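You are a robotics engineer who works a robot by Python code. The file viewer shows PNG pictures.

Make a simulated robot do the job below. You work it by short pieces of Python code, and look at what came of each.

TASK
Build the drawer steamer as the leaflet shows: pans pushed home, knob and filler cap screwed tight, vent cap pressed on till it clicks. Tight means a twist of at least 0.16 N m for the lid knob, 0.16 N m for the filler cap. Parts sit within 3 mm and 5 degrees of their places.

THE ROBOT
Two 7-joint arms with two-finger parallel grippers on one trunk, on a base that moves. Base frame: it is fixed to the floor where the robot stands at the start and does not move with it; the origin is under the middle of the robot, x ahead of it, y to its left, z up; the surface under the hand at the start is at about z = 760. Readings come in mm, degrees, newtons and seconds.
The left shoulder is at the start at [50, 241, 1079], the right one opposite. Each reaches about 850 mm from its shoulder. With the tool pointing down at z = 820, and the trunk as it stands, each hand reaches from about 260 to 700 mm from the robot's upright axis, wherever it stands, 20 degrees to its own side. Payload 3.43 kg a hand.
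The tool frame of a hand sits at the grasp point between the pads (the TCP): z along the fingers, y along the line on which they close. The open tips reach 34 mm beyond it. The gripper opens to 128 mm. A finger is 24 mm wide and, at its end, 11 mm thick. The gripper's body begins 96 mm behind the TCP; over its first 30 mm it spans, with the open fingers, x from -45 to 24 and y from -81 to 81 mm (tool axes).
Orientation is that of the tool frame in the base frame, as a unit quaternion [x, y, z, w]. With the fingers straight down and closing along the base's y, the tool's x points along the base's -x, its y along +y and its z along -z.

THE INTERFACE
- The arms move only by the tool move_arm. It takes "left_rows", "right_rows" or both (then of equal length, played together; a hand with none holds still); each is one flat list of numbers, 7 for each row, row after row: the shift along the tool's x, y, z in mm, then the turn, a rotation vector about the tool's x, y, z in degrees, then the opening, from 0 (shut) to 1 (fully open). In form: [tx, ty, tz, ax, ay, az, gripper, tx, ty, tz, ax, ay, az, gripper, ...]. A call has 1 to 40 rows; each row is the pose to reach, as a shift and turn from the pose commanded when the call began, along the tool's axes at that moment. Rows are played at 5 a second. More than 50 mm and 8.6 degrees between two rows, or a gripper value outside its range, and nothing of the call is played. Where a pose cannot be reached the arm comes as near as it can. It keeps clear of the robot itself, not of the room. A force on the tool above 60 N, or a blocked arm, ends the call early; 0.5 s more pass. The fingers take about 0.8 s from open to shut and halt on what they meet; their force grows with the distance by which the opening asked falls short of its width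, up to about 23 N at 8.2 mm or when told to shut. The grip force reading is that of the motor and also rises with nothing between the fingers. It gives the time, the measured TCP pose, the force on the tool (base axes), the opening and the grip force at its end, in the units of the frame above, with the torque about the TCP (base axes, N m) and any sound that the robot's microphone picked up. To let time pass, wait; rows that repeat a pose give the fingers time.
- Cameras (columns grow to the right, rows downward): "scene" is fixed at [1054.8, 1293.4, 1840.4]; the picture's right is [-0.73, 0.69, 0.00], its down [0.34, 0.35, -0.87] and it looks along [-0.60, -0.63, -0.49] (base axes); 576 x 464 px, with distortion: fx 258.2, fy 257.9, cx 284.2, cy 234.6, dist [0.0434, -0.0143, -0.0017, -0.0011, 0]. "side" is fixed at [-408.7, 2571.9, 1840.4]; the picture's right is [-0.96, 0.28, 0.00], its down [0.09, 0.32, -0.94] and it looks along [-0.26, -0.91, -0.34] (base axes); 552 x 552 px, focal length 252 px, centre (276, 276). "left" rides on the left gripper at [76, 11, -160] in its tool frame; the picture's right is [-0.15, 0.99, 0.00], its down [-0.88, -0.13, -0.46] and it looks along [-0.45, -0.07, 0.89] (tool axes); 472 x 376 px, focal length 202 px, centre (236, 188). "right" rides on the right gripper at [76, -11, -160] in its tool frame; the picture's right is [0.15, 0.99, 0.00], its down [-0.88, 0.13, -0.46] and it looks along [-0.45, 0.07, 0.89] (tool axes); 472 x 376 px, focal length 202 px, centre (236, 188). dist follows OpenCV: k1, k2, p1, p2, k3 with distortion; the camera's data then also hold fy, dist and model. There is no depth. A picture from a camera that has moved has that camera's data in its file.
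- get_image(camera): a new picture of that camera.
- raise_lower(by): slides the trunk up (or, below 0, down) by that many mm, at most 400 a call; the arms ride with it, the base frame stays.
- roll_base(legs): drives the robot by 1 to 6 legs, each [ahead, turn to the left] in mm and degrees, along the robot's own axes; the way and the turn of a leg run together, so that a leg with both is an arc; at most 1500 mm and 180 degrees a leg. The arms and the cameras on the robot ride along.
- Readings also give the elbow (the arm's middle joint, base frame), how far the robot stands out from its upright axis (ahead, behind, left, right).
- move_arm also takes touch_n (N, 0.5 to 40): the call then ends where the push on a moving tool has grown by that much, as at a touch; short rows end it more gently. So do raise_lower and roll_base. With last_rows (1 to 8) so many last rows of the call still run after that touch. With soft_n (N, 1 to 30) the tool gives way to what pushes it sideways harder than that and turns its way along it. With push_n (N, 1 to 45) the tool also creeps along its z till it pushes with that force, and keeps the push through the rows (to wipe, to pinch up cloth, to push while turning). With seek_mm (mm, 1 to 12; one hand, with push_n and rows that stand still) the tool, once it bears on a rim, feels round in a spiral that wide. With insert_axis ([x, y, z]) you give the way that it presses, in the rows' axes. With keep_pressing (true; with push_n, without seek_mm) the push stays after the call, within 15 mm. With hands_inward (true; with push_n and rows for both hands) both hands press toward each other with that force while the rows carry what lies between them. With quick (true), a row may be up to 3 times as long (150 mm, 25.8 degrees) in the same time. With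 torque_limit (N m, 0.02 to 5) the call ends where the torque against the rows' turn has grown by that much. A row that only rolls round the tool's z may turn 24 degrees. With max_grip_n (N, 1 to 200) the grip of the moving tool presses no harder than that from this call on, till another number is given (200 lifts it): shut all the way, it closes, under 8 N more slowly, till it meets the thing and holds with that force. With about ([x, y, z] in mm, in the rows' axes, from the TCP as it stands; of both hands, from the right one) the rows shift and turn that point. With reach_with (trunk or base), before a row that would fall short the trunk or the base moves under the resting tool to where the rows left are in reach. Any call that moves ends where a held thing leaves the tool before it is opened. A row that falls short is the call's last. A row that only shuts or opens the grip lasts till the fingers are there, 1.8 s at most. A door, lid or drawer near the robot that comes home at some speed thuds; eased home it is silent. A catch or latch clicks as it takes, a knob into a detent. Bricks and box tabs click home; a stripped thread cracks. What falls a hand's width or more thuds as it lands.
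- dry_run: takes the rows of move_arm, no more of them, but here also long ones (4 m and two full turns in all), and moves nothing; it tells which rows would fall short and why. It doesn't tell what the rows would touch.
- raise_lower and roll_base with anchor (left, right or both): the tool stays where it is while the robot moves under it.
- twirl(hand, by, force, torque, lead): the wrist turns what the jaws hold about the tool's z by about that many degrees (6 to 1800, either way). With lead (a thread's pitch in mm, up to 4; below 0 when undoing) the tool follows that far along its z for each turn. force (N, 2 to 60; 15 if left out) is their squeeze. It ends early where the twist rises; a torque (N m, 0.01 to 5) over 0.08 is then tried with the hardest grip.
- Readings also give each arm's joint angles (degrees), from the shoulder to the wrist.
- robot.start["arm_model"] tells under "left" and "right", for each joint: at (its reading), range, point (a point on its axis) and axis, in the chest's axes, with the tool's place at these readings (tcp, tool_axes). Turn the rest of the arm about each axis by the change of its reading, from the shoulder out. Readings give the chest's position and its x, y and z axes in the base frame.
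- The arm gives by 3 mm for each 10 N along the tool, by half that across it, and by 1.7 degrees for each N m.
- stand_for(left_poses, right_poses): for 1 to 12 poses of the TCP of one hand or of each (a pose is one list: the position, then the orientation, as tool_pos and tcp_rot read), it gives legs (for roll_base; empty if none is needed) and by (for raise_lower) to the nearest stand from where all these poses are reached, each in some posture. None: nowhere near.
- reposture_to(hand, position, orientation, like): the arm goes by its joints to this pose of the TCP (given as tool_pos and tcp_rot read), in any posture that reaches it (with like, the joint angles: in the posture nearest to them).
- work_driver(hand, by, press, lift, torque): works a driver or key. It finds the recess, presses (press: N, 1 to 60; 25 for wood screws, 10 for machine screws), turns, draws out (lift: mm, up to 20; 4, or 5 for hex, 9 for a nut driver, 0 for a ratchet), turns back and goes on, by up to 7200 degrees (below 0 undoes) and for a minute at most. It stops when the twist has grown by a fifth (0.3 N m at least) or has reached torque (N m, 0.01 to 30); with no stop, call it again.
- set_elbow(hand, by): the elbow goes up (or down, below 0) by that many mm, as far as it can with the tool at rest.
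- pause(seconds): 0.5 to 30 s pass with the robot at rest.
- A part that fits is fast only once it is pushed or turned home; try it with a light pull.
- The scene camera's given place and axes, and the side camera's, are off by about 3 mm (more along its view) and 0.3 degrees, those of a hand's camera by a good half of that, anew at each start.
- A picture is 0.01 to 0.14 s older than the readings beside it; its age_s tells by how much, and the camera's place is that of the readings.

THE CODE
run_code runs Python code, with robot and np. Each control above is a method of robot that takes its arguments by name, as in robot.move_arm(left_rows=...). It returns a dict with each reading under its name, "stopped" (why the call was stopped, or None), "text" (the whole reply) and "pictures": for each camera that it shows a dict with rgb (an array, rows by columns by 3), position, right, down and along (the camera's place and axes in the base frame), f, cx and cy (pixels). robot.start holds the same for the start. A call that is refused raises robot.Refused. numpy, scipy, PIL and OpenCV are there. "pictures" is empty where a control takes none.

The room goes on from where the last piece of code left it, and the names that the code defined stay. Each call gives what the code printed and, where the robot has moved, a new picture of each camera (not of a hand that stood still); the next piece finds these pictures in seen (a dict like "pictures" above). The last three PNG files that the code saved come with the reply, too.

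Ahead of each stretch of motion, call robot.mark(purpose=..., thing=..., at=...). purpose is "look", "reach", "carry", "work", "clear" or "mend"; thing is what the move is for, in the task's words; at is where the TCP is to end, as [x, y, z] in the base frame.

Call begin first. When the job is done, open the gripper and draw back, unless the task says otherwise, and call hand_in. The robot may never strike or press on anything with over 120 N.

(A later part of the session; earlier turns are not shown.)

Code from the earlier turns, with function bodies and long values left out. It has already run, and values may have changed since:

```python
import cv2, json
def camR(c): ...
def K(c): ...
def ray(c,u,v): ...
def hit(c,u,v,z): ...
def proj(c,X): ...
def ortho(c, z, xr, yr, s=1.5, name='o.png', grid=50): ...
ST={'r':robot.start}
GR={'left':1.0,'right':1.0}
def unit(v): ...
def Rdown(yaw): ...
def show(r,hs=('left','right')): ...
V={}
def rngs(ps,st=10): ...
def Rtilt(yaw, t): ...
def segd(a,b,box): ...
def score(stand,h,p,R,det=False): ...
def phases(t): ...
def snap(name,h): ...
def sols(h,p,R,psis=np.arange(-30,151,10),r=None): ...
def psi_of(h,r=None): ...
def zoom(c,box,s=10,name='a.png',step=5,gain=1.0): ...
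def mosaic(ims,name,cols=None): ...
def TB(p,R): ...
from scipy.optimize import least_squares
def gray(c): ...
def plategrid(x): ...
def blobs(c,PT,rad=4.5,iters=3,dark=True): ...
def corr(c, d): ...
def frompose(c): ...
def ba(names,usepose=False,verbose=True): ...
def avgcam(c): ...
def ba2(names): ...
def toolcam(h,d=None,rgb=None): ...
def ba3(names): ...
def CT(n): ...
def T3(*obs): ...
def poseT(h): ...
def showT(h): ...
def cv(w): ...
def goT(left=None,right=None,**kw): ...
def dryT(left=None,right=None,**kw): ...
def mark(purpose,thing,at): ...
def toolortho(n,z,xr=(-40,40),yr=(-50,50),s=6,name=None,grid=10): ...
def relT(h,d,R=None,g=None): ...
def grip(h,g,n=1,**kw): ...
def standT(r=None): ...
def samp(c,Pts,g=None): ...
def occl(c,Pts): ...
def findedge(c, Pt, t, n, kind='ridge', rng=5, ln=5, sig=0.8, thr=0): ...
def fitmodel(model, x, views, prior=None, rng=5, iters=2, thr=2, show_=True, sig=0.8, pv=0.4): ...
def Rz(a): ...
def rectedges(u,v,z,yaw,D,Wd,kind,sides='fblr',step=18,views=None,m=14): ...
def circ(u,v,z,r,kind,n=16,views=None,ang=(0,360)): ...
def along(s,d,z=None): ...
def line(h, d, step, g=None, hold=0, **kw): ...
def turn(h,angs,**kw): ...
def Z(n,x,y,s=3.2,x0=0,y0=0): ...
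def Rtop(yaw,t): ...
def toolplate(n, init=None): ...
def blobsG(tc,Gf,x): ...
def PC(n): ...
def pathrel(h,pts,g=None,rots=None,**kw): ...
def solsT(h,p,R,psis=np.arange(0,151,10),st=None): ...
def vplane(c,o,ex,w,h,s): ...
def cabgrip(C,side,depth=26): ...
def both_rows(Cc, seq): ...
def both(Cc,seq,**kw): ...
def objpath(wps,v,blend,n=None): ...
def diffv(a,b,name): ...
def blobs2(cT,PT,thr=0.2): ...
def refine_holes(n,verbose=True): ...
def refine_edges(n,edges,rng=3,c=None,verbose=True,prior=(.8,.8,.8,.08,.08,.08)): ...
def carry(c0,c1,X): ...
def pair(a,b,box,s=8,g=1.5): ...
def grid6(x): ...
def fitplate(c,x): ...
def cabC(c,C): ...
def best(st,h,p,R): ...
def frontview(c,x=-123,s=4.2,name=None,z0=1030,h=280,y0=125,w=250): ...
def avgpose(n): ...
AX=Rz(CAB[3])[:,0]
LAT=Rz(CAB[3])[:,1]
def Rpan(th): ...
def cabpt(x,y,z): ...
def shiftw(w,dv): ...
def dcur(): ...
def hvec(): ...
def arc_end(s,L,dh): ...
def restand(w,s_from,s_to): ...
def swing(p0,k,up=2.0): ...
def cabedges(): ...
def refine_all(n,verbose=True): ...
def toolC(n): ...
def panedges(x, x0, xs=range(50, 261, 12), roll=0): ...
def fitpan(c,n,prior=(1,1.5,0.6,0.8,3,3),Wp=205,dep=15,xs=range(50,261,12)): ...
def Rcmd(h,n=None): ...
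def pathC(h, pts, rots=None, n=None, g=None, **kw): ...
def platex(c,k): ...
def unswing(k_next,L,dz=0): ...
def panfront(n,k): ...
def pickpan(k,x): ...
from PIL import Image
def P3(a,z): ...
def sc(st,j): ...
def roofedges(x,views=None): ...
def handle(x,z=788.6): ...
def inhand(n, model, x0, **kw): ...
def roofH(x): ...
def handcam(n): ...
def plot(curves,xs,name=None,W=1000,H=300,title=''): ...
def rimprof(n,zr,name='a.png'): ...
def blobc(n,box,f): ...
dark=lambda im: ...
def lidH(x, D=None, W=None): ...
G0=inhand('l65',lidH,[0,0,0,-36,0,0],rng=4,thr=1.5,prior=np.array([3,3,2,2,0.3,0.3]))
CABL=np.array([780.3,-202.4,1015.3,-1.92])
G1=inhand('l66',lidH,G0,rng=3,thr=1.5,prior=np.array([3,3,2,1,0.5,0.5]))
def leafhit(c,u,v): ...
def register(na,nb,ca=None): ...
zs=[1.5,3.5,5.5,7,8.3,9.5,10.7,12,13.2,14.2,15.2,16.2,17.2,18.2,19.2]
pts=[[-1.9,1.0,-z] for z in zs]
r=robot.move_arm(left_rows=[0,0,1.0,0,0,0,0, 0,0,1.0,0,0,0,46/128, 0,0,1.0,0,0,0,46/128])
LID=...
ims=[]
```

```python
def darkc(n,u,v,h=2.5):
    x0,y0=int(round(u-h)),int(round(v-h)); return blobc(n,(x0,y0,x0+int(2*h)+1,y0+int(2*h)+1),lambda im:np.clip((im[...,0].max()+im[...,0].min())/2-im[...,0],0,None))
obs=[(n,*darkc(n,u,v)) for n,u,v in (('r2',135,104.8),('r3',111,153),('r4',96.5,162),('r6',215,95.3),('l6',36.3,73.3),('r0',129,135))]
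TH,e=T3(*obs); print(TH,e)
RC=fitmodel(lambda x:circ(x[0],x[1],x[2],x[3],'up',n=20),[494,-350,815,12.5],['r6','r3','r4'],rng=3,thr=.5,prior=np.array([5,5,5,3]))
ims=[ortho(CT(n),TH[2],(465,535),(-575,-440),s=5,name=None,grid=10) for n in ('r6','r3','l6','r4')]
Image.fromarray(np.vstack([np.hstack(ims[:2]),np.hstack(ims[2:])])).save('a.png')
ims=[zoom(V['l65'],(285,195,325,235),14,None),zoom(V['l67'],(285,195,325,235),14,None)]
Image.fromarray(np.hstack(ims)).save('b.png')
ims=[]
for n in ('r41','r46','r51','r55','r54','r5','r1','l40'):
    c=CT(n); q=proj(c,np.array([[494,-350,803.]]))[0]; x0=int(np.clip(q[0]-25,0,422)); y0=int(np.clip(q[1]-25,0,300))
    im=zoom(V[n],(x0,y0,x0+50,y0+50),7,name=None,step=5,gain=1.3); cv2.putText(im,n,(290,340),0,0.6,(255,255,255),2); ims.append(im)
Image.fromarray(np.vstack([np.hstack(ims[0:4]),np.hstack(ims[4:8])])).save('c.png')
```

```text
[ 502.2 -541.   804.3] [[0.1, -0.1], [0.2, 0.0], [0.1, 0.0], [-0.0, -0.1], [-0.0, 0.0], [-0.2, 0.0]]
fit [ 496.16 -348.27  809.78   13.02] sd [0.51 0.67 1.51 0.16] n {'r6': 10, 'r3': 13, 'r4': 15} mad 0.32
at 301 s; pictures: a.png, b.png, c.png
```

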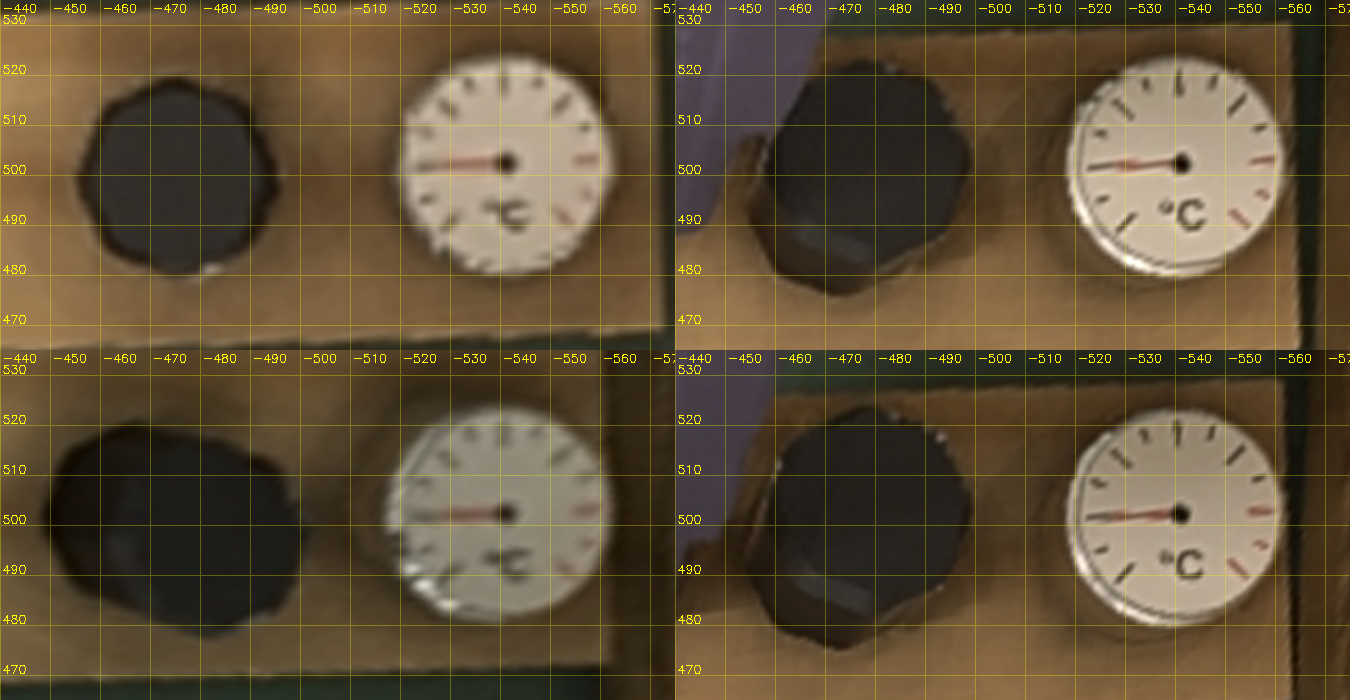

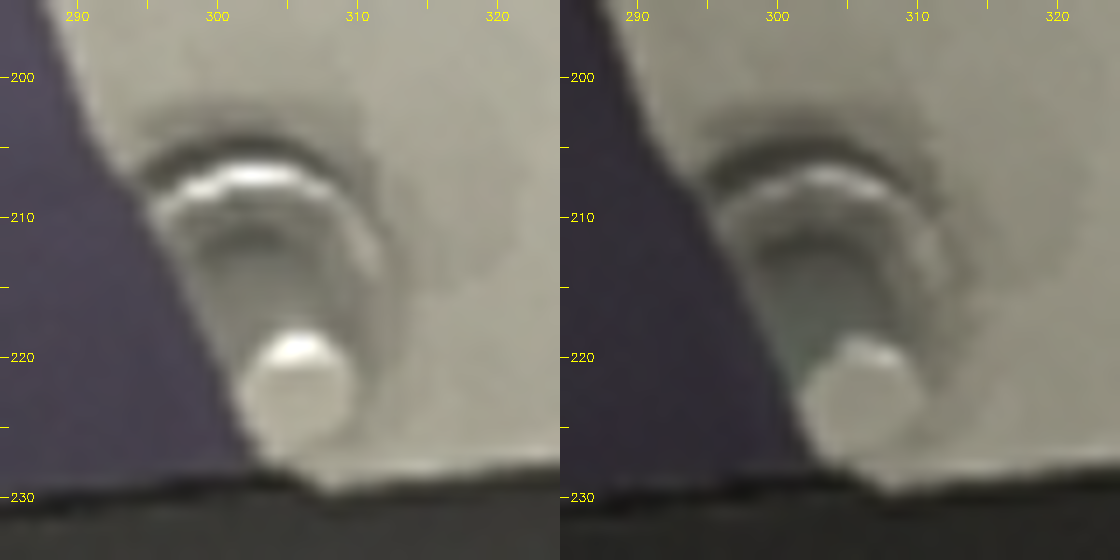

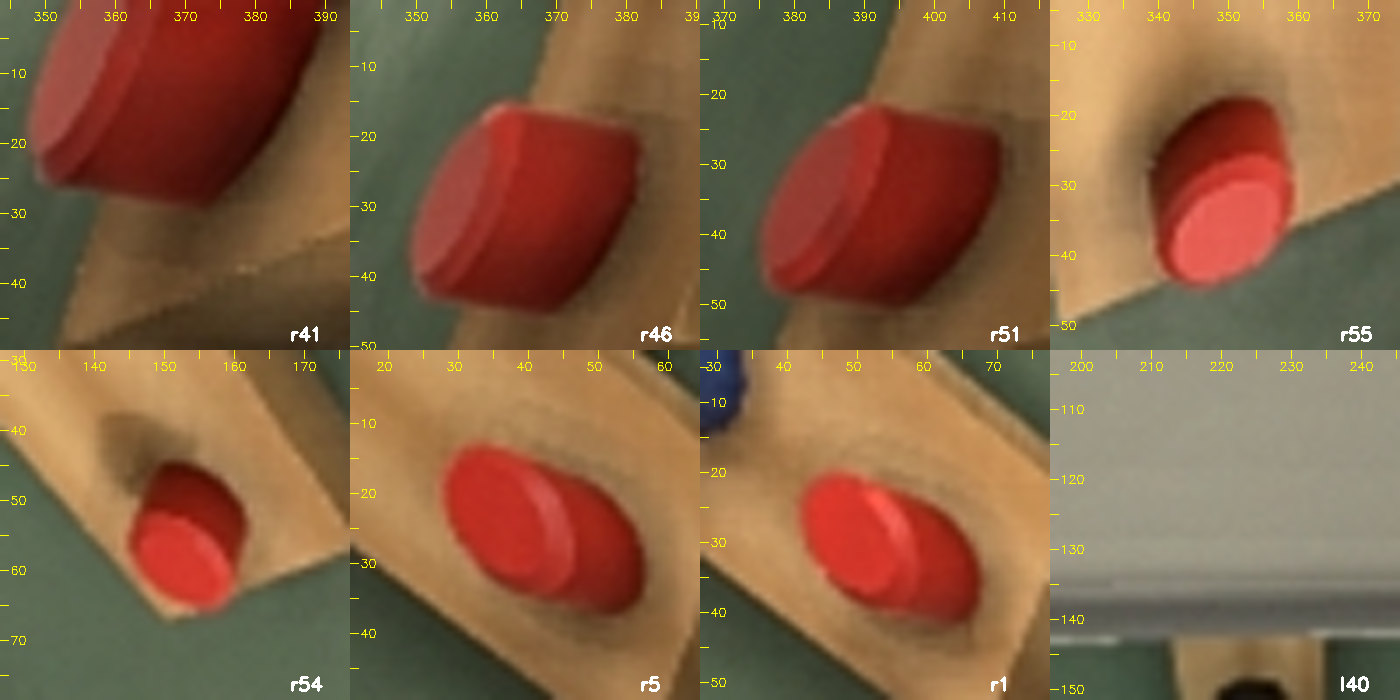

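```python
c=handcam('l65')
for px in ((305.6,222.7),(302.6,211.0),(303,207),(302,204.2)):
    print(px,[ (hit(c,*px,G0[3]+h)[:2]-G0[:2]).round(1).tolist() for h in (0,4,6,16,18,20,22)])
# red cap: top-face centre
print(T3(('r55',349.3,36.8),('r5',35.2,22.6),('r54',152.3,58.3),('r46',354.7,29.3),('r51',381.3,34.3)))
# base points
for n,px in (('r55',(345.5,19.5)),('r5',(56.2,27)),('r46',(377.5,34.5)),('r54',(156.5,45.5))):
    c=CT(n); print(n,[ (z,round(float(np.linalg.norm(hit(c,*px,z)[:2]-[496,-349])),1)) for z in (786,788,790,792,794)])
ims=[ortho(CT(n),z,(470,530),(-505,-445),s=5,name=None,grid=10) for z in (810,814) for n in ('r6','r3','l6','r4')]
Image.fromarray(np.vstack([np.hstack(ims[:4]),np.hstack(ims[4:])])).save('a.png')
st=standT()
for nm,h,p,ys in [('th hover','right',(510,-541,885),(0,45,90,135)),('th pick','right',(502,-541,826),(0,45,90,135)),('th place','right',(712,-264,1100),(0,45,90,135)),('red hover','left',(500,-345,885),(-135,-90,-45,0)),('red place','left',(848,-142,1090),(-90,-45,0))]:
    for y in ys: print(nm,y,best(st,h,np.array(p,float),Rdown(y)))
print(robot.start['arm_model']['left'].keys() if isinstance(robot.start['arm_model']['left'],dict) else '')
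```

```text
(305.6, 222.7) [[82.3, 70.4], [79.1, 69.2], [77.4, 68.6], [69.3, 65.5], [67.7, 64.9], [66.0, 64.2], [64.4, 63.6]]
(302.6, 211.0) [[65.1, 66.9], [62.2, 65.7], [60.7, 65.1], [53.5, 62.2], [52.0, 61.7], [50.6, 61.1], [49.1, 60.5]]
(303, 207) [[59.7, 67.3], [56.9, 66.2], [55.5, 65.6], [48.5, 62.6], [47.1, 62.0], [45.7, 61.5], [44.4, 60.9]]
(302, 204.2) [[55.7, 66.2], [53.0, 65.1], [51.7, 64.5], [44.9, 61.6], [43.6, 61.0], [42.2, 60.5], [40.9, 59.9]]
(array([ 495.9, -347.5,  813.4]), [[0.7, -0.6], [0.3, 0.4], [-0.5, 1.4], [1.4, -1.0], [0.4, -0.0]])
r55 [(786, 7.9), (788, 9.1), (790, 10.4), (792, 11.7), (794, 12.9)]
r5 [(786, 10.5), (788, 11.9), (790, 13.4), (792, 14.8), (794, 16.3)]
r46 [(786, 3.4), (788, 5.7), (790, 9.1), (792, 12.8), (794, 16.7)]
r54 [(786, 8.2), (788, 9.9), (790, 11.6), (792, 13.3), (794, 15.0)]
th hover 0 psi [(50, 110)] best 70 m14 q[5, 63, -17, 129, 62, -99, 35] E[255, -696, 1086] cl198 D296
th hover 45 psi [(50, 110)] best 70 m14 q[5, 63, -17, 129, 62, -99, -10] E[255, -696, 1086] cl198 D296
th hover 90 psi [(50, 110)] best 70 m14 q[5, 63, -17, 129, 62, -99, -55] E[255, -696, 1086] cl198 D296
th hover 135 psi [(50, 110)] best 70 m14 q[5, 63, -17, 129, 62, -99, -100] E[255, -696, 1086] cl198 D296
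th pick 0 psi [(40, 110)] best 70 m18 q[-2, 59, -19, 125, 53, -92, 31] E[237, -682, 1064] cl201 D316
th pick 45 psi [(40, 110)] best 70 m18 q[-2, 59, -19, 125, 53, -92, -14] E[237, -682, 1064] cl201 D316
th pick 90 psi [(40, 110)] best 70 m18 q[-2, 59, -19, 125, 53, -92, -59] E[237, -682, 1064] cl201 D316
th pick 135 psi [(40, 110)] best 70 m18 q[-2, 59, -19, 125, 53, -92, -104] E[237, -682, 1064] cl201 D316
th place 0 psi [(70, 150)] best 120 m33 q[119, 11, -111, 81, 121, -81, 54] E[525, -497, 1373] cl120 D489
th place 45 psi [(70, 150)] best 120 m33 q[119, 11, -111, 81, 121, -81, 9] E[525, -497, 1373] cl120 D489
th place 90 psi [(70, 150)] best 120 m33 q[119, 11, -111, 81, 121, -81, -36] E[525, -497, 1373] cl120 D489
th place 135 psi [(70, 150)] best 120 m33 q[119, 11, -111, 81, 121, -81, -81] E[525, -497, 1373] cl120 D489
red hover -135 psi [(40, 120)] best 70 m12 q[66, -11, -91, 93, 66, -95, -24] E[589, -58, 1104] cl101 D450
red hover -90 psi [(40, 120)] best 70 m12 q[66, -11, -91, 93, 66, -95, 21] E[589, -58, 1104] cl101 D450
red hover -45 psi [(40, 120)] best 70 m12 q[66, -11, -91, 93, 66, -95, 66] E[589, -58, 1104] cl101 D450
red hover 0 psi [(40, 120)] best 70 m12 q[66, -11, -91, 93, 66, -95, 111] E[589, -58, 1104] cl101 D450
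red place -90 psi [(60, 150)] best 120 m28 q[112, 10, -117, 52, 121, -86, -46] E[620, 54, 1336] cl149 D565
red place -45 psi [(60, 150)] best 120 m28 q[112, 10, -117, 52, 121, -86, -1] E[620, 54, 1336] cl149 D565
red place 0 psi [(60, 150)] best 120 m28 q[112, 10, -117, 52, 121, -86, 44] E[620, 54, 1336] cl149 D565
dict_keys(['at', 'range', 'point', 'axis', 'slides', 'tcp', 'tool_axes'])
at 301 s; pictures: a.png
```

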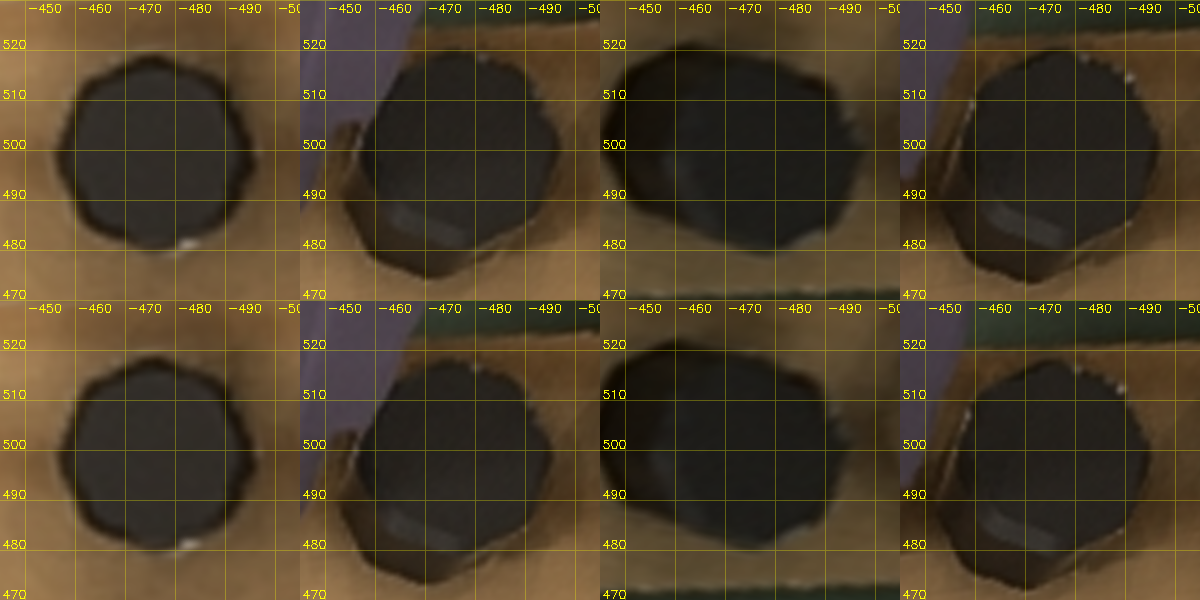

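```python
p,R=poseT('left')
wL=[(p+[0,0,45],None,44/128),([610,-285,1085],Rdown(-40),42/128),([496,-350,885],Rdown(-88),42/128)]
wR=[([502,-535,882],Rdown(92.4),58/128)]
d=dryT(left=wL,right=wR); print(d['text'])
assert 'every row is in reach' in d['text']
mark('reach','thermometer and vent cap',[502.2,-541,826.5])
r=goT(left=wL,right=wR,v=40,blend=35)
snap('l69','left'); snap('r69','right')
```

```text
every row is in reach
every row is in reach
t 305.1 stopped: None
left [387.9, -467.4, 885.6] [0.781, 0.624, 0.001, -0.004] F [0.3, 0.1, 0.0] T [0.0, -0.01, 0.01] w 42.2 gf 0.1 q [86.1, -15.9, -107.1, 90.3, 86.3, -74.2, 27.5] elb [561.2, -236.9, 1205.4]
right [347.3, -647.1, 883.6] [-0.624, 0.781, -0.002, 0.0] F [0.1, 0.5, -0.3] T [0.0, 0.02, -0.01] w 58.6 gf 0.1 q [68.7, 79.9, -92.5, 131.0, 71.2, -74.9, -46.8] elb [88.0, -775.2, 1202.6]
left joints allow a turn about the tool's z of: [200.0, -140.0] | right joints allow a turn about the tool's z of: [220.0, -120.0] | trunk travel left (down, up): [-400.0, 1.0] | robot x, y, heading: [190.5, -230.9, -22.9] | stands out: [397.0, 280.0, 304.0, 605.0] | chest position: [193.5, -229.4, 1230.5] | chest axes: [[0.9203, -0.3913, 0.0], [0.3913, 0.9203, 0.0], [0.0, 0.0, 1.0]] | stops so far: 2
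left T [ 495.7 -351.1  885.6] z [-0.0053  0.0064 -1.    ] y [ 0.9992  0.0392 -0.005 ] F [0.3 0.2 0. ] M [ 0.   -0.01  0.01] psi 98 elbowT [ 603.  -84. 1205.]
right T [ 502.9 -535.2  883.6] z [ 0.0032 -0.0024 -1.    ] y [-0.9992 -0.0392 -0.0031] F [-0.   0.5 -0.3] M [-0.01  0.02 -0.01] psi 98 elbowT [ 286. -726. 1203.]
at 305 s; pictures: scene, right, left, side
```

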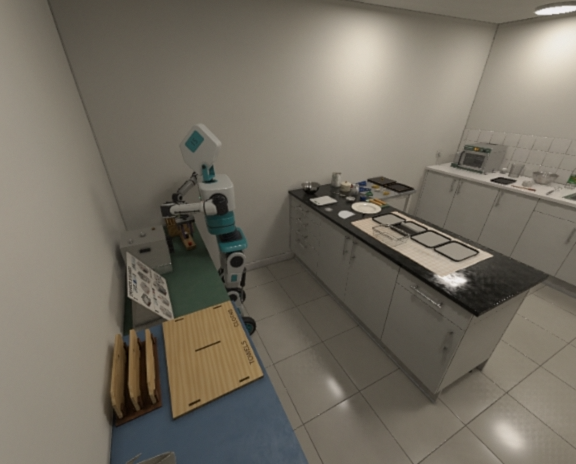

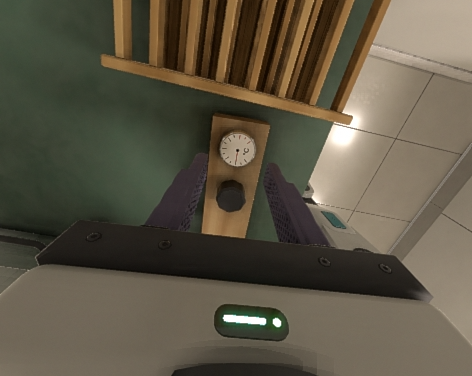

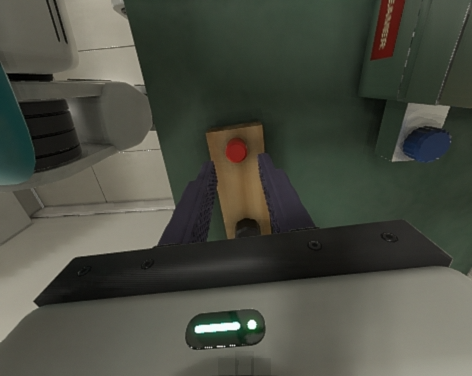

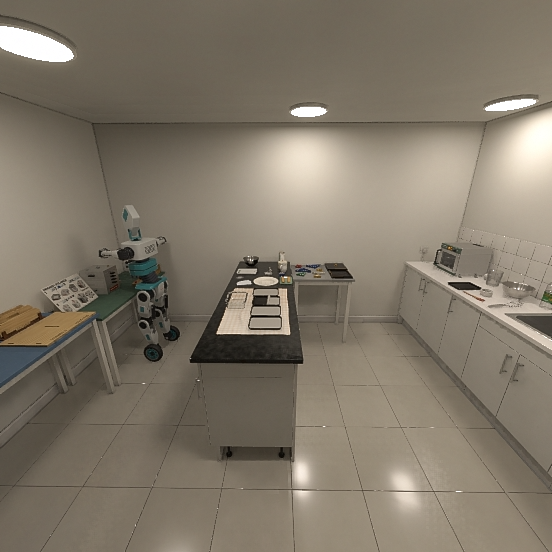

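```python
px=darkc('r69',237.5,150.5); print(px)
for c in (PC('r69'),CT('r69')): print(hit(c,*px,804.3))
print(T3(('r69',*px),*obs))
for c in (PC('l69'),CT('l69')):
    x=fitmodel(lambda x:circ(x[0],x[1],811.3,x[2],'up',n=20),[496,-348,13],{'l':c},rng=2.5,thr=.3,pv=0.01)
a=ortho(PC('l69'),812,(470,520),(-375,-325),s=10,name=None,grid=5); b=ortho(PC('r69'),804.3,(477,527),(-566,-516),s=10,name=None,grid=5); c=ortho(PC('r69'),813,(475,525),(-501,-451),s=10,name=None,grid=5)
Image.fromarray(np.hstack([a,b,c])).save('a.png')
```

```text
(np.float64(237.13291139240508), np.float64(149.98523206751054))
[ 503.01440957 -541.30250157  804.3       ]
[ 502.91476021 -541.68693608  804.3       ]
(array([ 502.4, -541.3,  803.7]), [[0.3, 0.3], [0.1, -0.1], [0.3, 0.0], [0.1, 0.0], [-0.2, -0.0], [0.2, 0.2], [-0.3, 0.0]])
fit [ 495.4  -346.99   12.51] sd [0.17 0.23 0.14] n {'l': 15} mad 0.19
fit [ 495.88 -346.48   12.54] sd [0.17 0.23 0.14] n {'l': 15} mad 0.17
at 305 s; pictures: a.png
```

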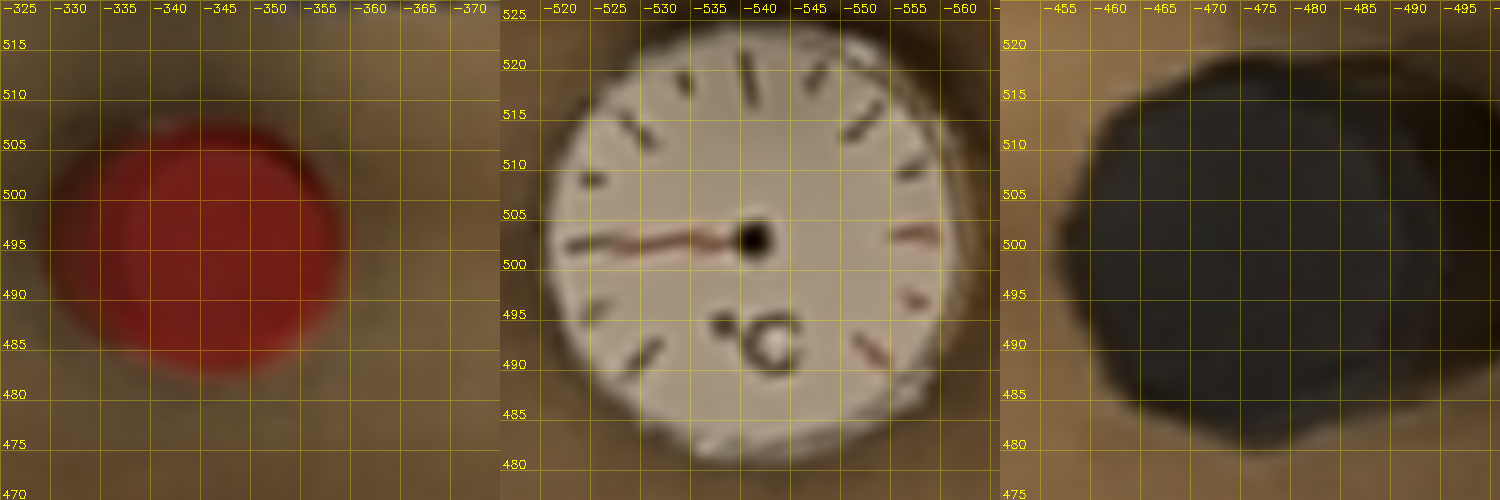

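```python
tR=np.array([502.9,-541.4,827.3]); tL=np.array([495.5,-346.9,829.8])
r=goT(left=[(tL+[0,0,28],Rdown(-88)),(tL,Rdown(-88))],right=[(tR+[0,0,28],Rdown(92)),(tR,Rdown(92))],v=16,blend=12)
snap('l70','left'); snap('r70','right')
print(avgpose('l70')[0],avgpose('r70')[0])
a=toolortho('l70',avgpose('l70')[0][2]-812,(-30,30),(-40,40),8); b=toolortho('r70',avgpose('r70')[0][2]-804,(-30,30),(-40,40),8)
Image.fromarray(np.hstack([a,b])).save('a.png')
```

```text
t 306.7 stopped: None
left [389.2, -464.2, 827.4] [0.784, 0.621, 0.002, 0.001] F [-0.3, 0.3, 0.3] T [0.0, 0.01, 0.04] w 42.2 gf 0.1 q [81.3, -17.0, -113.7, 87.0, 82.1, -68.9, 27.1] elb [553.3, -239.9, 1177.8]
right [345.4, -654.7, 827.3] [-0.625, 0.781, 0.003, 0.0] F [0.0, 0.3, 0.5] T [-0.01, -0.02, 0.01] w 58.6 gf 0.1 q [66.2, 76.9, -99.7, 124.7, 65.8, -67.1, -47.1] elb [103.0, -775.4, 1187.1]
left joints allow a turn about the tool's z of: [70.0, -170.0] | right joints allow a turn about the tool's z of: [220.0, -120.0] | trunk travel left (down, up): [-400.0, 1.0] | robot x, y, heading: [190.5, -230.9, -22.9] | stands out: [392.0, 280.0, 304.0, 602.0] | chest position: [191.9, -228.6, 1228.5] | chest axes: [[0.9203, -0.3913, 0.0], [0.3913, 0.9203, -0.0001], [0.0, 0.0001, 1.0]] | stops so far: 2
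left T [ 496.1 -347.7  827.4] z [ 0.004  0.002 -1.   ] y [0.9995 0.0308 0.0041] F [-0.4  0.2  0.3] M [-0.    0.01  0.04] psi 100 elbowT [ 597.  -89. 1178.]
right T [ 503.1 -543.   827.3] z [-0.0048  0.0036 -1.    ] y [-0.9992 -0.0408  0.0047] F [-0.1  0.3  0.5] M [-0.   -0.02  0.01] psi 102 elbowT [ 300. -722. 1187.]
[ 496.18598229 -346.42406873  828.67800022] [ 502.69674365 -542.80456726  827.31065686]
at 307 s; pictures: scene, right, left, side, a.png
```

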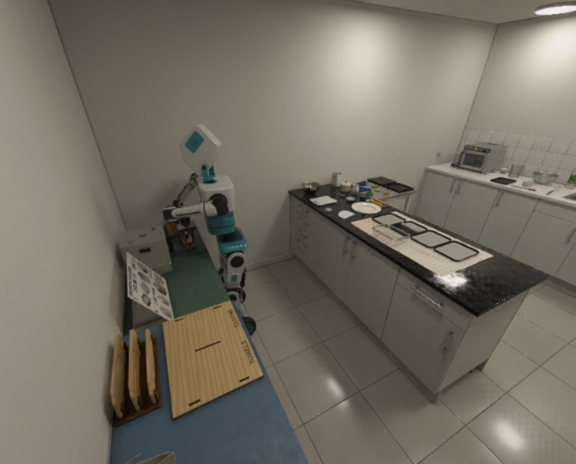

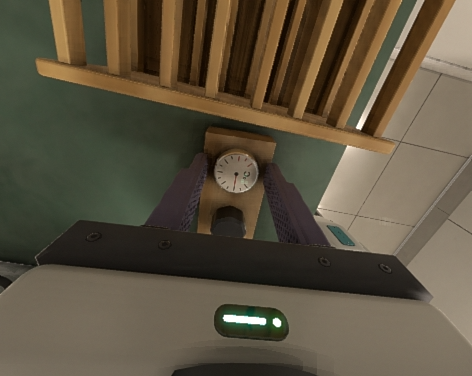

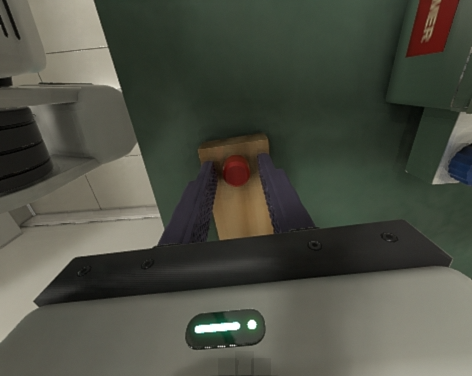

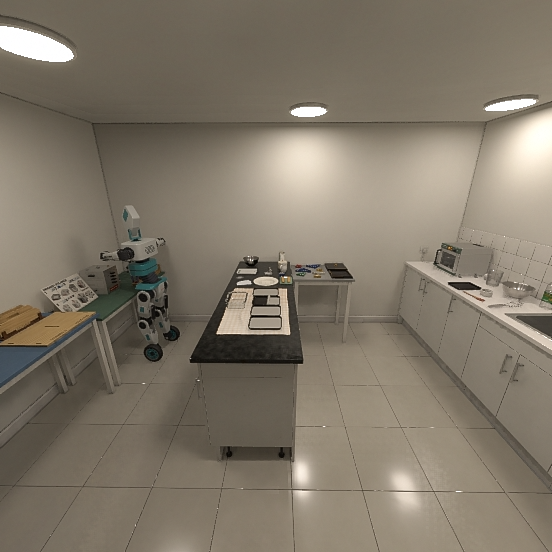

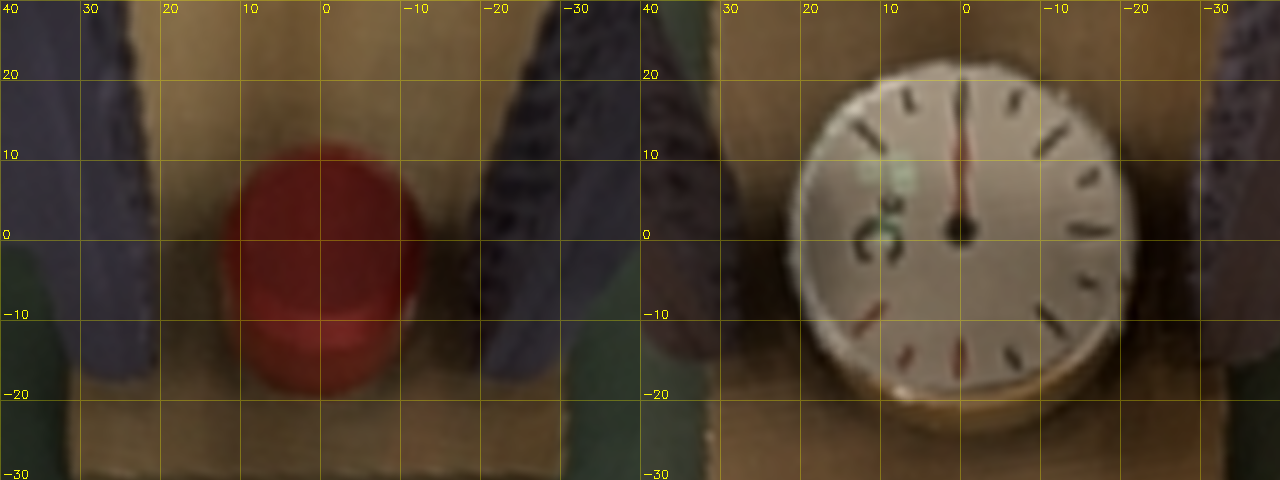

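```python
rl=[0.4,-0.4,-0.3,0,0,0]; rr=[-1.1,0,0.7,0,0,0]
r=robot.move_arm(left_rows=rl+[34/128]+rl+[0]+rl+[0],right_rows=rr+[52/128]+rr+[0]+rr+[0]); ST['r']=r; GR['left']=0.; GR['right']=0.; show(r); showT('left'); showT('right')
snap('l71','left'); snap('r71','right')
print(avgpose('l71')[0],avgpose('r71')[0])
assert 40<r['right_gripper_width']<46 and 22<r['left_gripper_width']<28
ZL=avgpose('l71')[0][2]; ZR=avgpose('r71')[0][2]
a=toolortho('l71',ZL-812,(-30,30),(-40,40),8); b=toolortho('r71',ZR-804,(-30,30),(-40,40),8)
Image.fromarray(np.hstack([a,b])).save('a.png')
pl,Rl_=poseT('left'); pr,Rr_=poseT('right')
PORT=lambda z:np.r_[np.array(LID[:2])+Rz(LID[3])[:2,:2]@[-66.3,-63.1],z]
STUB=lambda z:np.r_[np.array(LID[:2])+Rz(LID[3])[:2,:2]@[66.3,63.8],z]
print(PORT(0),STUB(0))
st=standT()
for p_,R_ in (((700,-10,1100),Rtilt(-90,30)),((720,-20,1100),Rtilt(-95,35)),((680,-30,1110),Rtilt(-80,25))):
    print(best(st,'left',np.array(p_,float),R_),(np.array(p_)+R_.apply([76,11,-160])).round())
```

```text
t 307.7 stopped: None
left [388.8, -462.9, 828.0] [0.784, 0.621, 0.002, 0.001] F [-1.0, 0.2, 0.3] T [-0.03, 0.03, 0.02] w 24.6 gf 22.7 q [81.3, -16.8, -113.7, 87.4, 81.9, -68.8, 27.3] elb [555.6, -238.8, 1177.2]
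right [345.7, -651.7, 827.4] [-0.622, 0.783, 0.003, -0.001] F [0.5, 0.1, 0.0] T [-0.01, -0.01, 0.0] w 42.7 gf 23.4 q [66.0, 76.6, -99.6, 124.8, 65.4, -67.0, -46.2] elb [104.4, -777.8, 1188.7]
left joints allow a turn about the tool's z of: [80.0, -170.0] | right joints allow a turn about the tool's z of: [220.0, -120.0] | trunk travel left (down, up): [-400.0, 1.0] | robot x, y, heading: [190.5, -230.9, -22.9] | stands out: [393.0, 280.0, 304.0, 602.0] | chest position: [191.8, -228.6, 1228.5] | chest axes: [[0.9203, -0.3913, 0.0], [0.3913, 0.9203, 0.0], [0.0, 0.0, 1.0]] | stops so far: 2
left T [ 495.4 -346.5  828. ] z [ 0.004  0.002 -1.   ] y [0.9995 0.0308 0.0041] F [-1.  -0.1  0.3] M [-0.04  0.02  0.02] psi 100 elbowT [ 598.  -87. 1177.]
right T [ 502.6 -540.   827.4] z [-0.006  0.002 -1.   ] y [-0.9994 -0.0336  0.0059] F [0.5 0.2 0. ] M [-0.01 -0.01  0.  ] psi 102 elbowT [ 302. -724. 1189.]
[ 494.92546515 -345.74136421  828.71064796] [ 502.11789243 -540.60335072  826.15714781]
[ 711.63519619 -263.41454828    0.        ] [ 848.49239036 -141.11786638    0.        ]
psi [(40, 110)] best 90 m34 q[109, 69, -98, 110, 119, -74, -42] E[491, 322, 1268] cl248 D382 [ 711.  136. 1201.]
psi [(40, 110)] best 90 m39 q[104, 66, -96, 103, 124, -73, -53] E[507, 312, 1262] cl275 D412 [ 744.  132. 1187.]
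psi [(50, 110)] best 80 m25 q[91, 66, -72, 118, 107, -82, -18] E[510, 312, 1237] cl192 D348 [ 667.  106. 1223.]
at 308 s; pictures: scene, right, left, side, a.png
```

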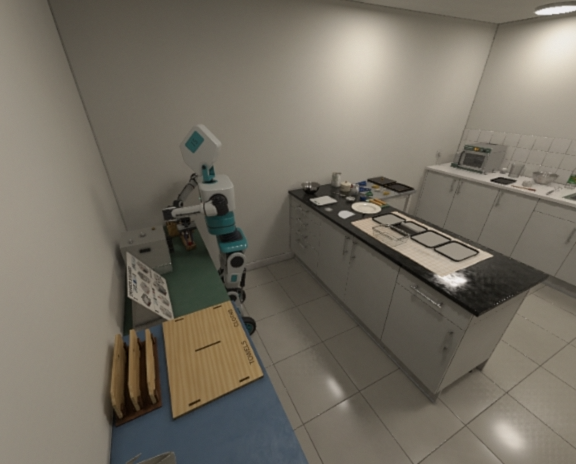

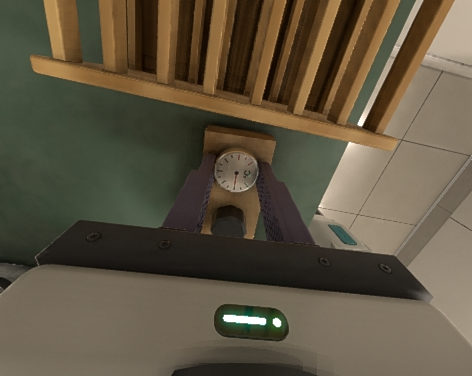

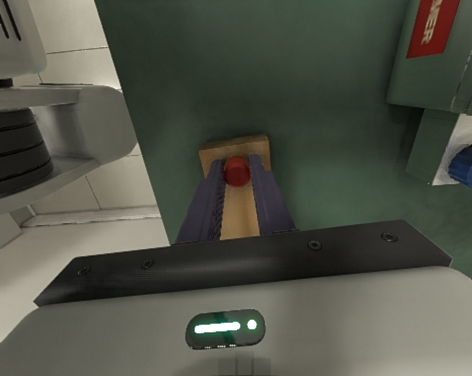

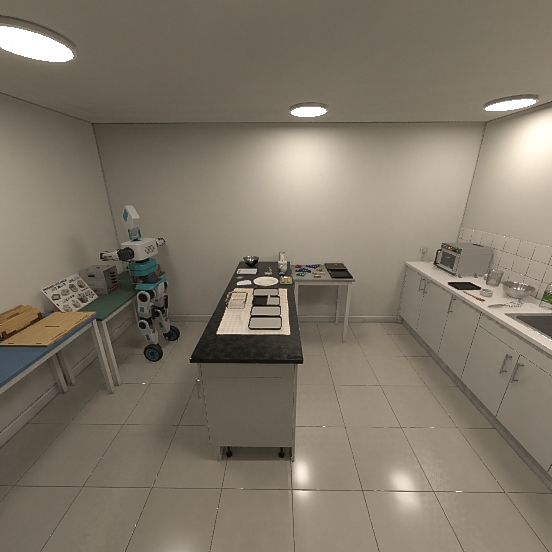

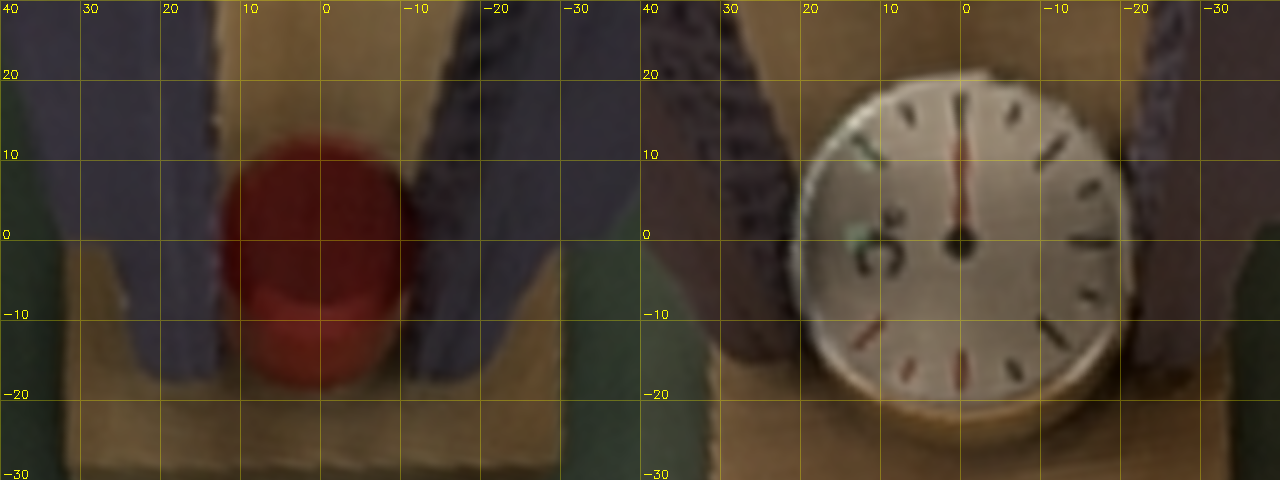

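```python
wL=[(pl+[0,0,60],None),([520,-325,1000],Rdown(-80)),([600,-195,1095],Rtilt(-62,18)),([720,-50,1088],Rtilt(-48,42))]
wR=[(pr+[0,0,60],None),([530,-510,1000],None),([620,-390,1118],Rdown(88)),(PORT(1112)+[0,0,0],Rdown(88))]
d=dryT(left=wL,right=wR); print(d['text'])
assert 'every row is in reach' in d['text']
mark('carry','thermometer',PORT(1064))
r=goT(left=wL,right=wR,v=32,blend=25,hold=2)
snap('l72','left'); snap('r72','right')
print(avgpose('r72')[0])
Image.fromarray(V['r72']['rgb'][60:260,100:380]).resize((1400,1000),Image.BICUBIC).save('a.png')
c=CT('l72'); q=proj(c,PORT(1050)[None])[0]; print(q)
zoom(V['l72'],(int(q[0])-50,int(q[1])-40,int(q[0])+50,int(q[1])+30),11,'b.png')
```

```text
every row is in reach
every row is in reach
t 312.2 stopped: None
left [683.6, -230.9, 1086.5] [0.485, 0.797, -0.186, 0.308] F [-0.1, 0.7, -0.3] T [-0.01, -0.02, 0.0] w 24.6 gf 22.8 q [92.5, 74.2, -85.7, 131.8, 80.0, -54.8, 22.4] elb [545.8, 202.6, 1234.7]
right [617.2, -438.4, 1111.5] [-0.598, 0.802, -0.003, 0.001] F [-0.2, 0.7, -0.8] T [-0.02, -0.03, -0.03] w 42.7 gf 23.0 q [99.7, 13.4, -81.8, 81.7, 97.8, -101.5, -26.7] elb [399.6, -640.6, 1281.7]
left joints allow a turn about the tool's z of: [190.0, -150.0] | right joints allow a turn about the tool's z of: [200.0, -140.0] | trunk travel left (down, up): [-400.0, 1.0] | robot x, y, heading: [190.5, -230.9, -22.9] | stands out: [539.0, 280.0, 596.0, 356.0] | chest position: [193.0, -230.3, 1230.0] | chest axes: [[0.9203, -0.3913, -0.0001], [0.3913, 0.9203, 0.0], [0.0001, 0.0, 1.0]] | stops so far: 2
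left T [ 720.1  -46.1 1086.5] z [ 0.4541 -0.4946 -0.7411] y [0.7384 0.6744 0.0023] F [-0.3  0.7 -0.3] M [-0.   -0.02  0.  ] psi 88 elbowT [ 475.  337. 1235.]
right T [ 709.6 -263.7 1111.5] z [ 0.0059 -0.0021 -1.    ] y [-0.9996  0.0276 -0.006 ] F [-0.4  0.6 -0.8] M [-0.01 -0.03 -0.03] psi 88 elbowT [ 552. -515. 1282.]
[ 710.01962765 -264.51866159 1110.84328383]
[155.73247632 208.35203628]
at 312 s; pictures: scene, right, left, side, a.png, b.png
```

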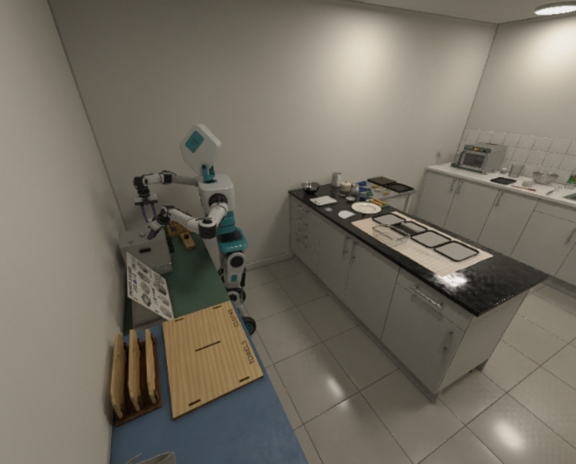

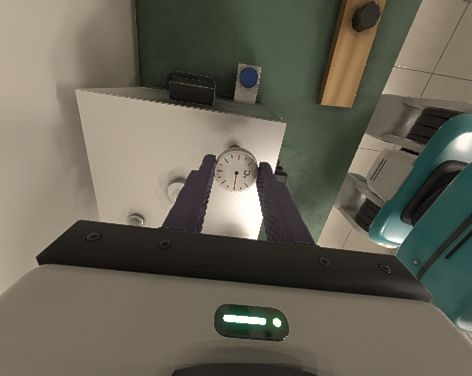

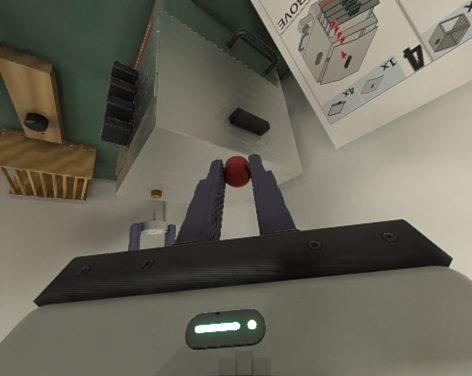

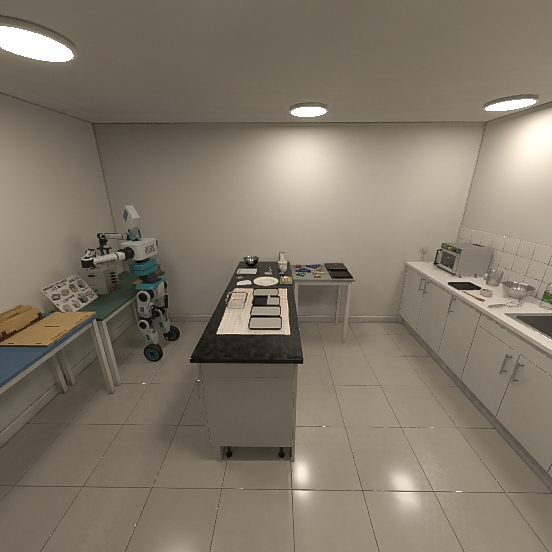

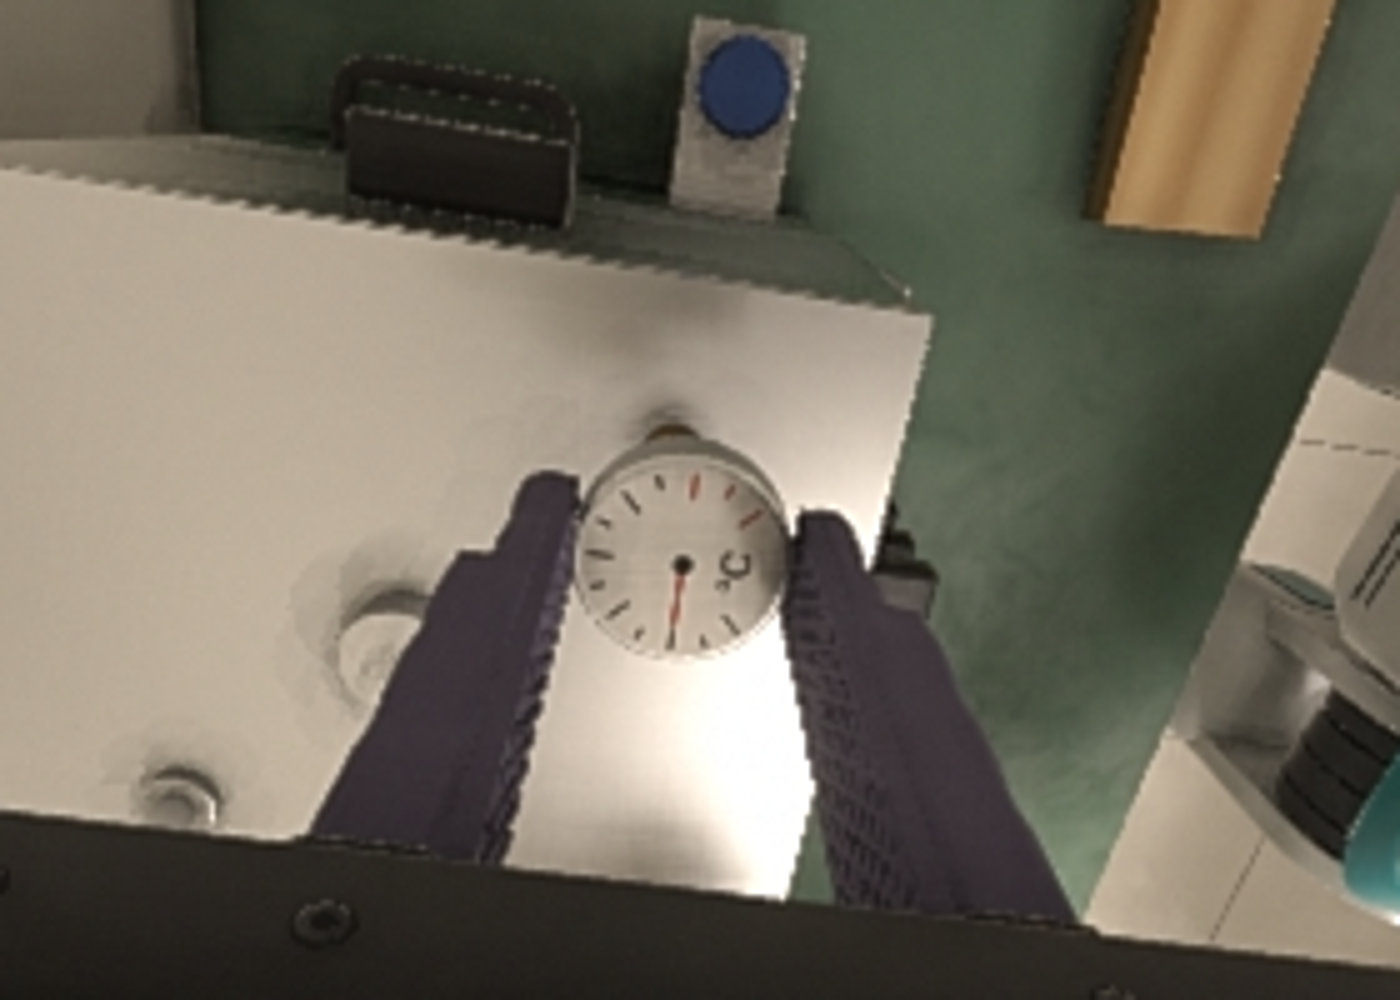

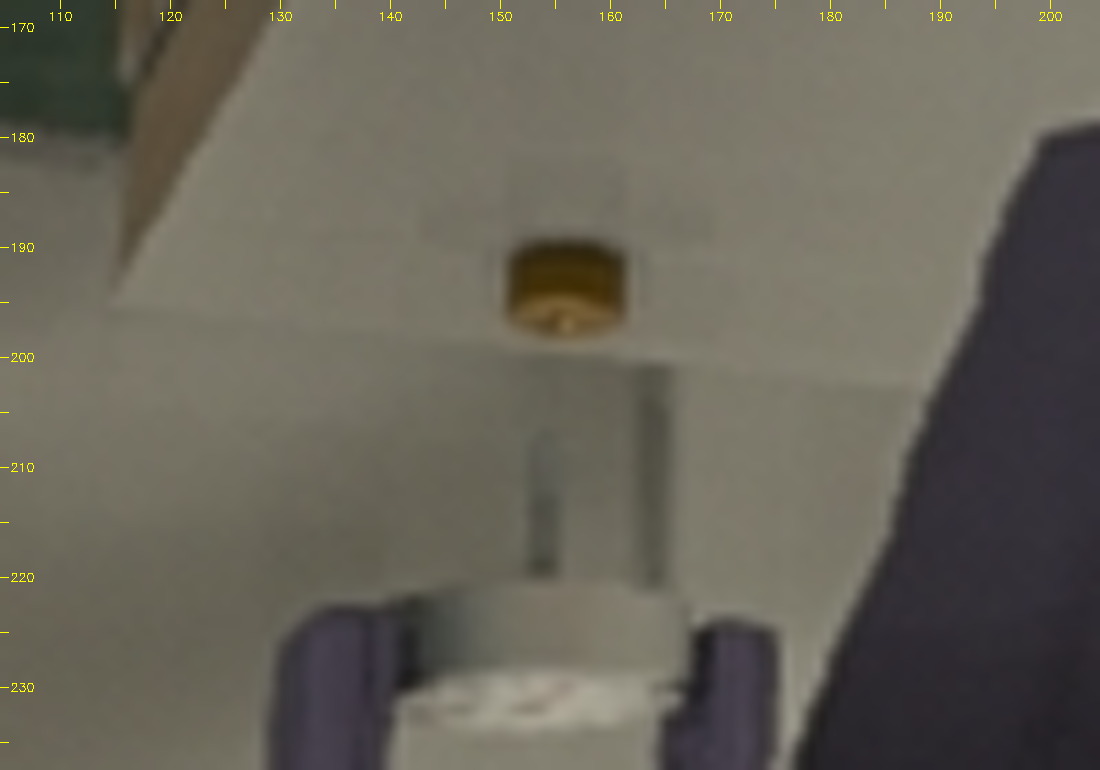

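```python
def lid_from(n,c=None,sides='fbr',x0=None,z=1017.6):
    c=c or CT(n)
    return fitmodel(lambda x:rectedges(x[0],x[1],x[2],x[3],247.2,217,'down',sides,step=12),LID if x0 is None else x0,{'c':c},rng=3.5,pv=0.01,thr=2,prior=np.array([5,5,1,1]))
def stemtip(n):
    p,R=avgpose(n); c=CT(n); px=darkc(n,236.3,172.5); d=ray(c,*px); o=np.array(c['position']); zt=R.apply([0,0,1])
    P=o+d*((p+zt*(ZR-804)-o)@zt)/(d@zt); return P,P+zt*43,zt
def portof(x,z=1028): return np.r_[x[:2]+Rz(x[3])[:2,:2]@[-66.3,-63.1],z]
x=lid_from('r72'); P,tip,zt=stemtip('r72'); print('port',portof(x),'dial',P,'tip',tip,'axis',zt)
c=CT('l72')
def sidecheck(n,tip):
    c=CT(n); q=proj(c,np.array([PORT(1023),tip+[0,0,20]])); print('pred px',q.round(2).tolist())
    im=V[n]['rgb'].astype(float)
    x0,y0=int(round(q[0,0])),int(round(q[0,1])); w=np.clip((im[...,0]-im[...,2])/(im[...,2]+20)-0.35,0,0.5)[y0-2:y0+3,x0-9:x0+10]; a=(w*np.arange(x0-9,x0+10)).sum()/w.sum()
    x1,y1=int(round(q[1,0])),int(round(q[1,1])); g=im[y1-3:y1+2,x1-5:x1+6].mean((0,2)); g=np.linspace(g[0],g[-1],11)-g; w=np.clip(g-0.3*g.max(),0,None); b=(w*np.arange(x1-5,x1+6)).sum()/w.sum()
    hor=unit(np.cross(PORT(1028)-c['position'],[0,0,1])); nrm=np.cross(hor,[0,0,1]); o=np.array(c['position'])
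    f=lambda u,v:(lambda d:o+d*((PORT(1028)-o)@nrm)/(d@nrm))(ray(c,u,v))
    A,B=f(a,y0),f(b,y1-1); print('port',a,A.round(1),'stem',b,B.round(1),'stem-port along',hor.round(2),round((B-A)@hor,2),g.round(0))
sidecheck('l72',tip)
ortho(CT('r72'),1021.6,(825,875),(-165,-115),s=12,name='a.png',grid=5)
ortho(CT('r72'),1017.6,(690,810),(-290,-180),s=8,name='b.png',grid=10)
```

```text
fit [ 780.91 -202.61 1016.87   -1.72] sd [0.14 0.13 0.23 0.1 ] n {'c': 36} mad 0.14
port [ 712.74124595 -263.68452011 1028.        ] dial [ 710.18351335 -264.85145108 1088.68718382] tip [ 710.42220532 -264.91669401 1045.68789581] axis [ 0.00555098 -0.00151728 -0.99998344]
pred px [[156.32, 193.37], [154.36, 217.63]]
port 155.98231245315077 [ 711.1 -263.6 1022.3] stem 153.9196813806837 [ 709.4 -264.  1064.9] stem-port along [-0.97 -0.26  0.  ] 1.71 [ 0.  0.  0.  3. 20. 24. 17. -1. -2. -1.  0.]
at 312 s; pictures: a.png, b.png
```

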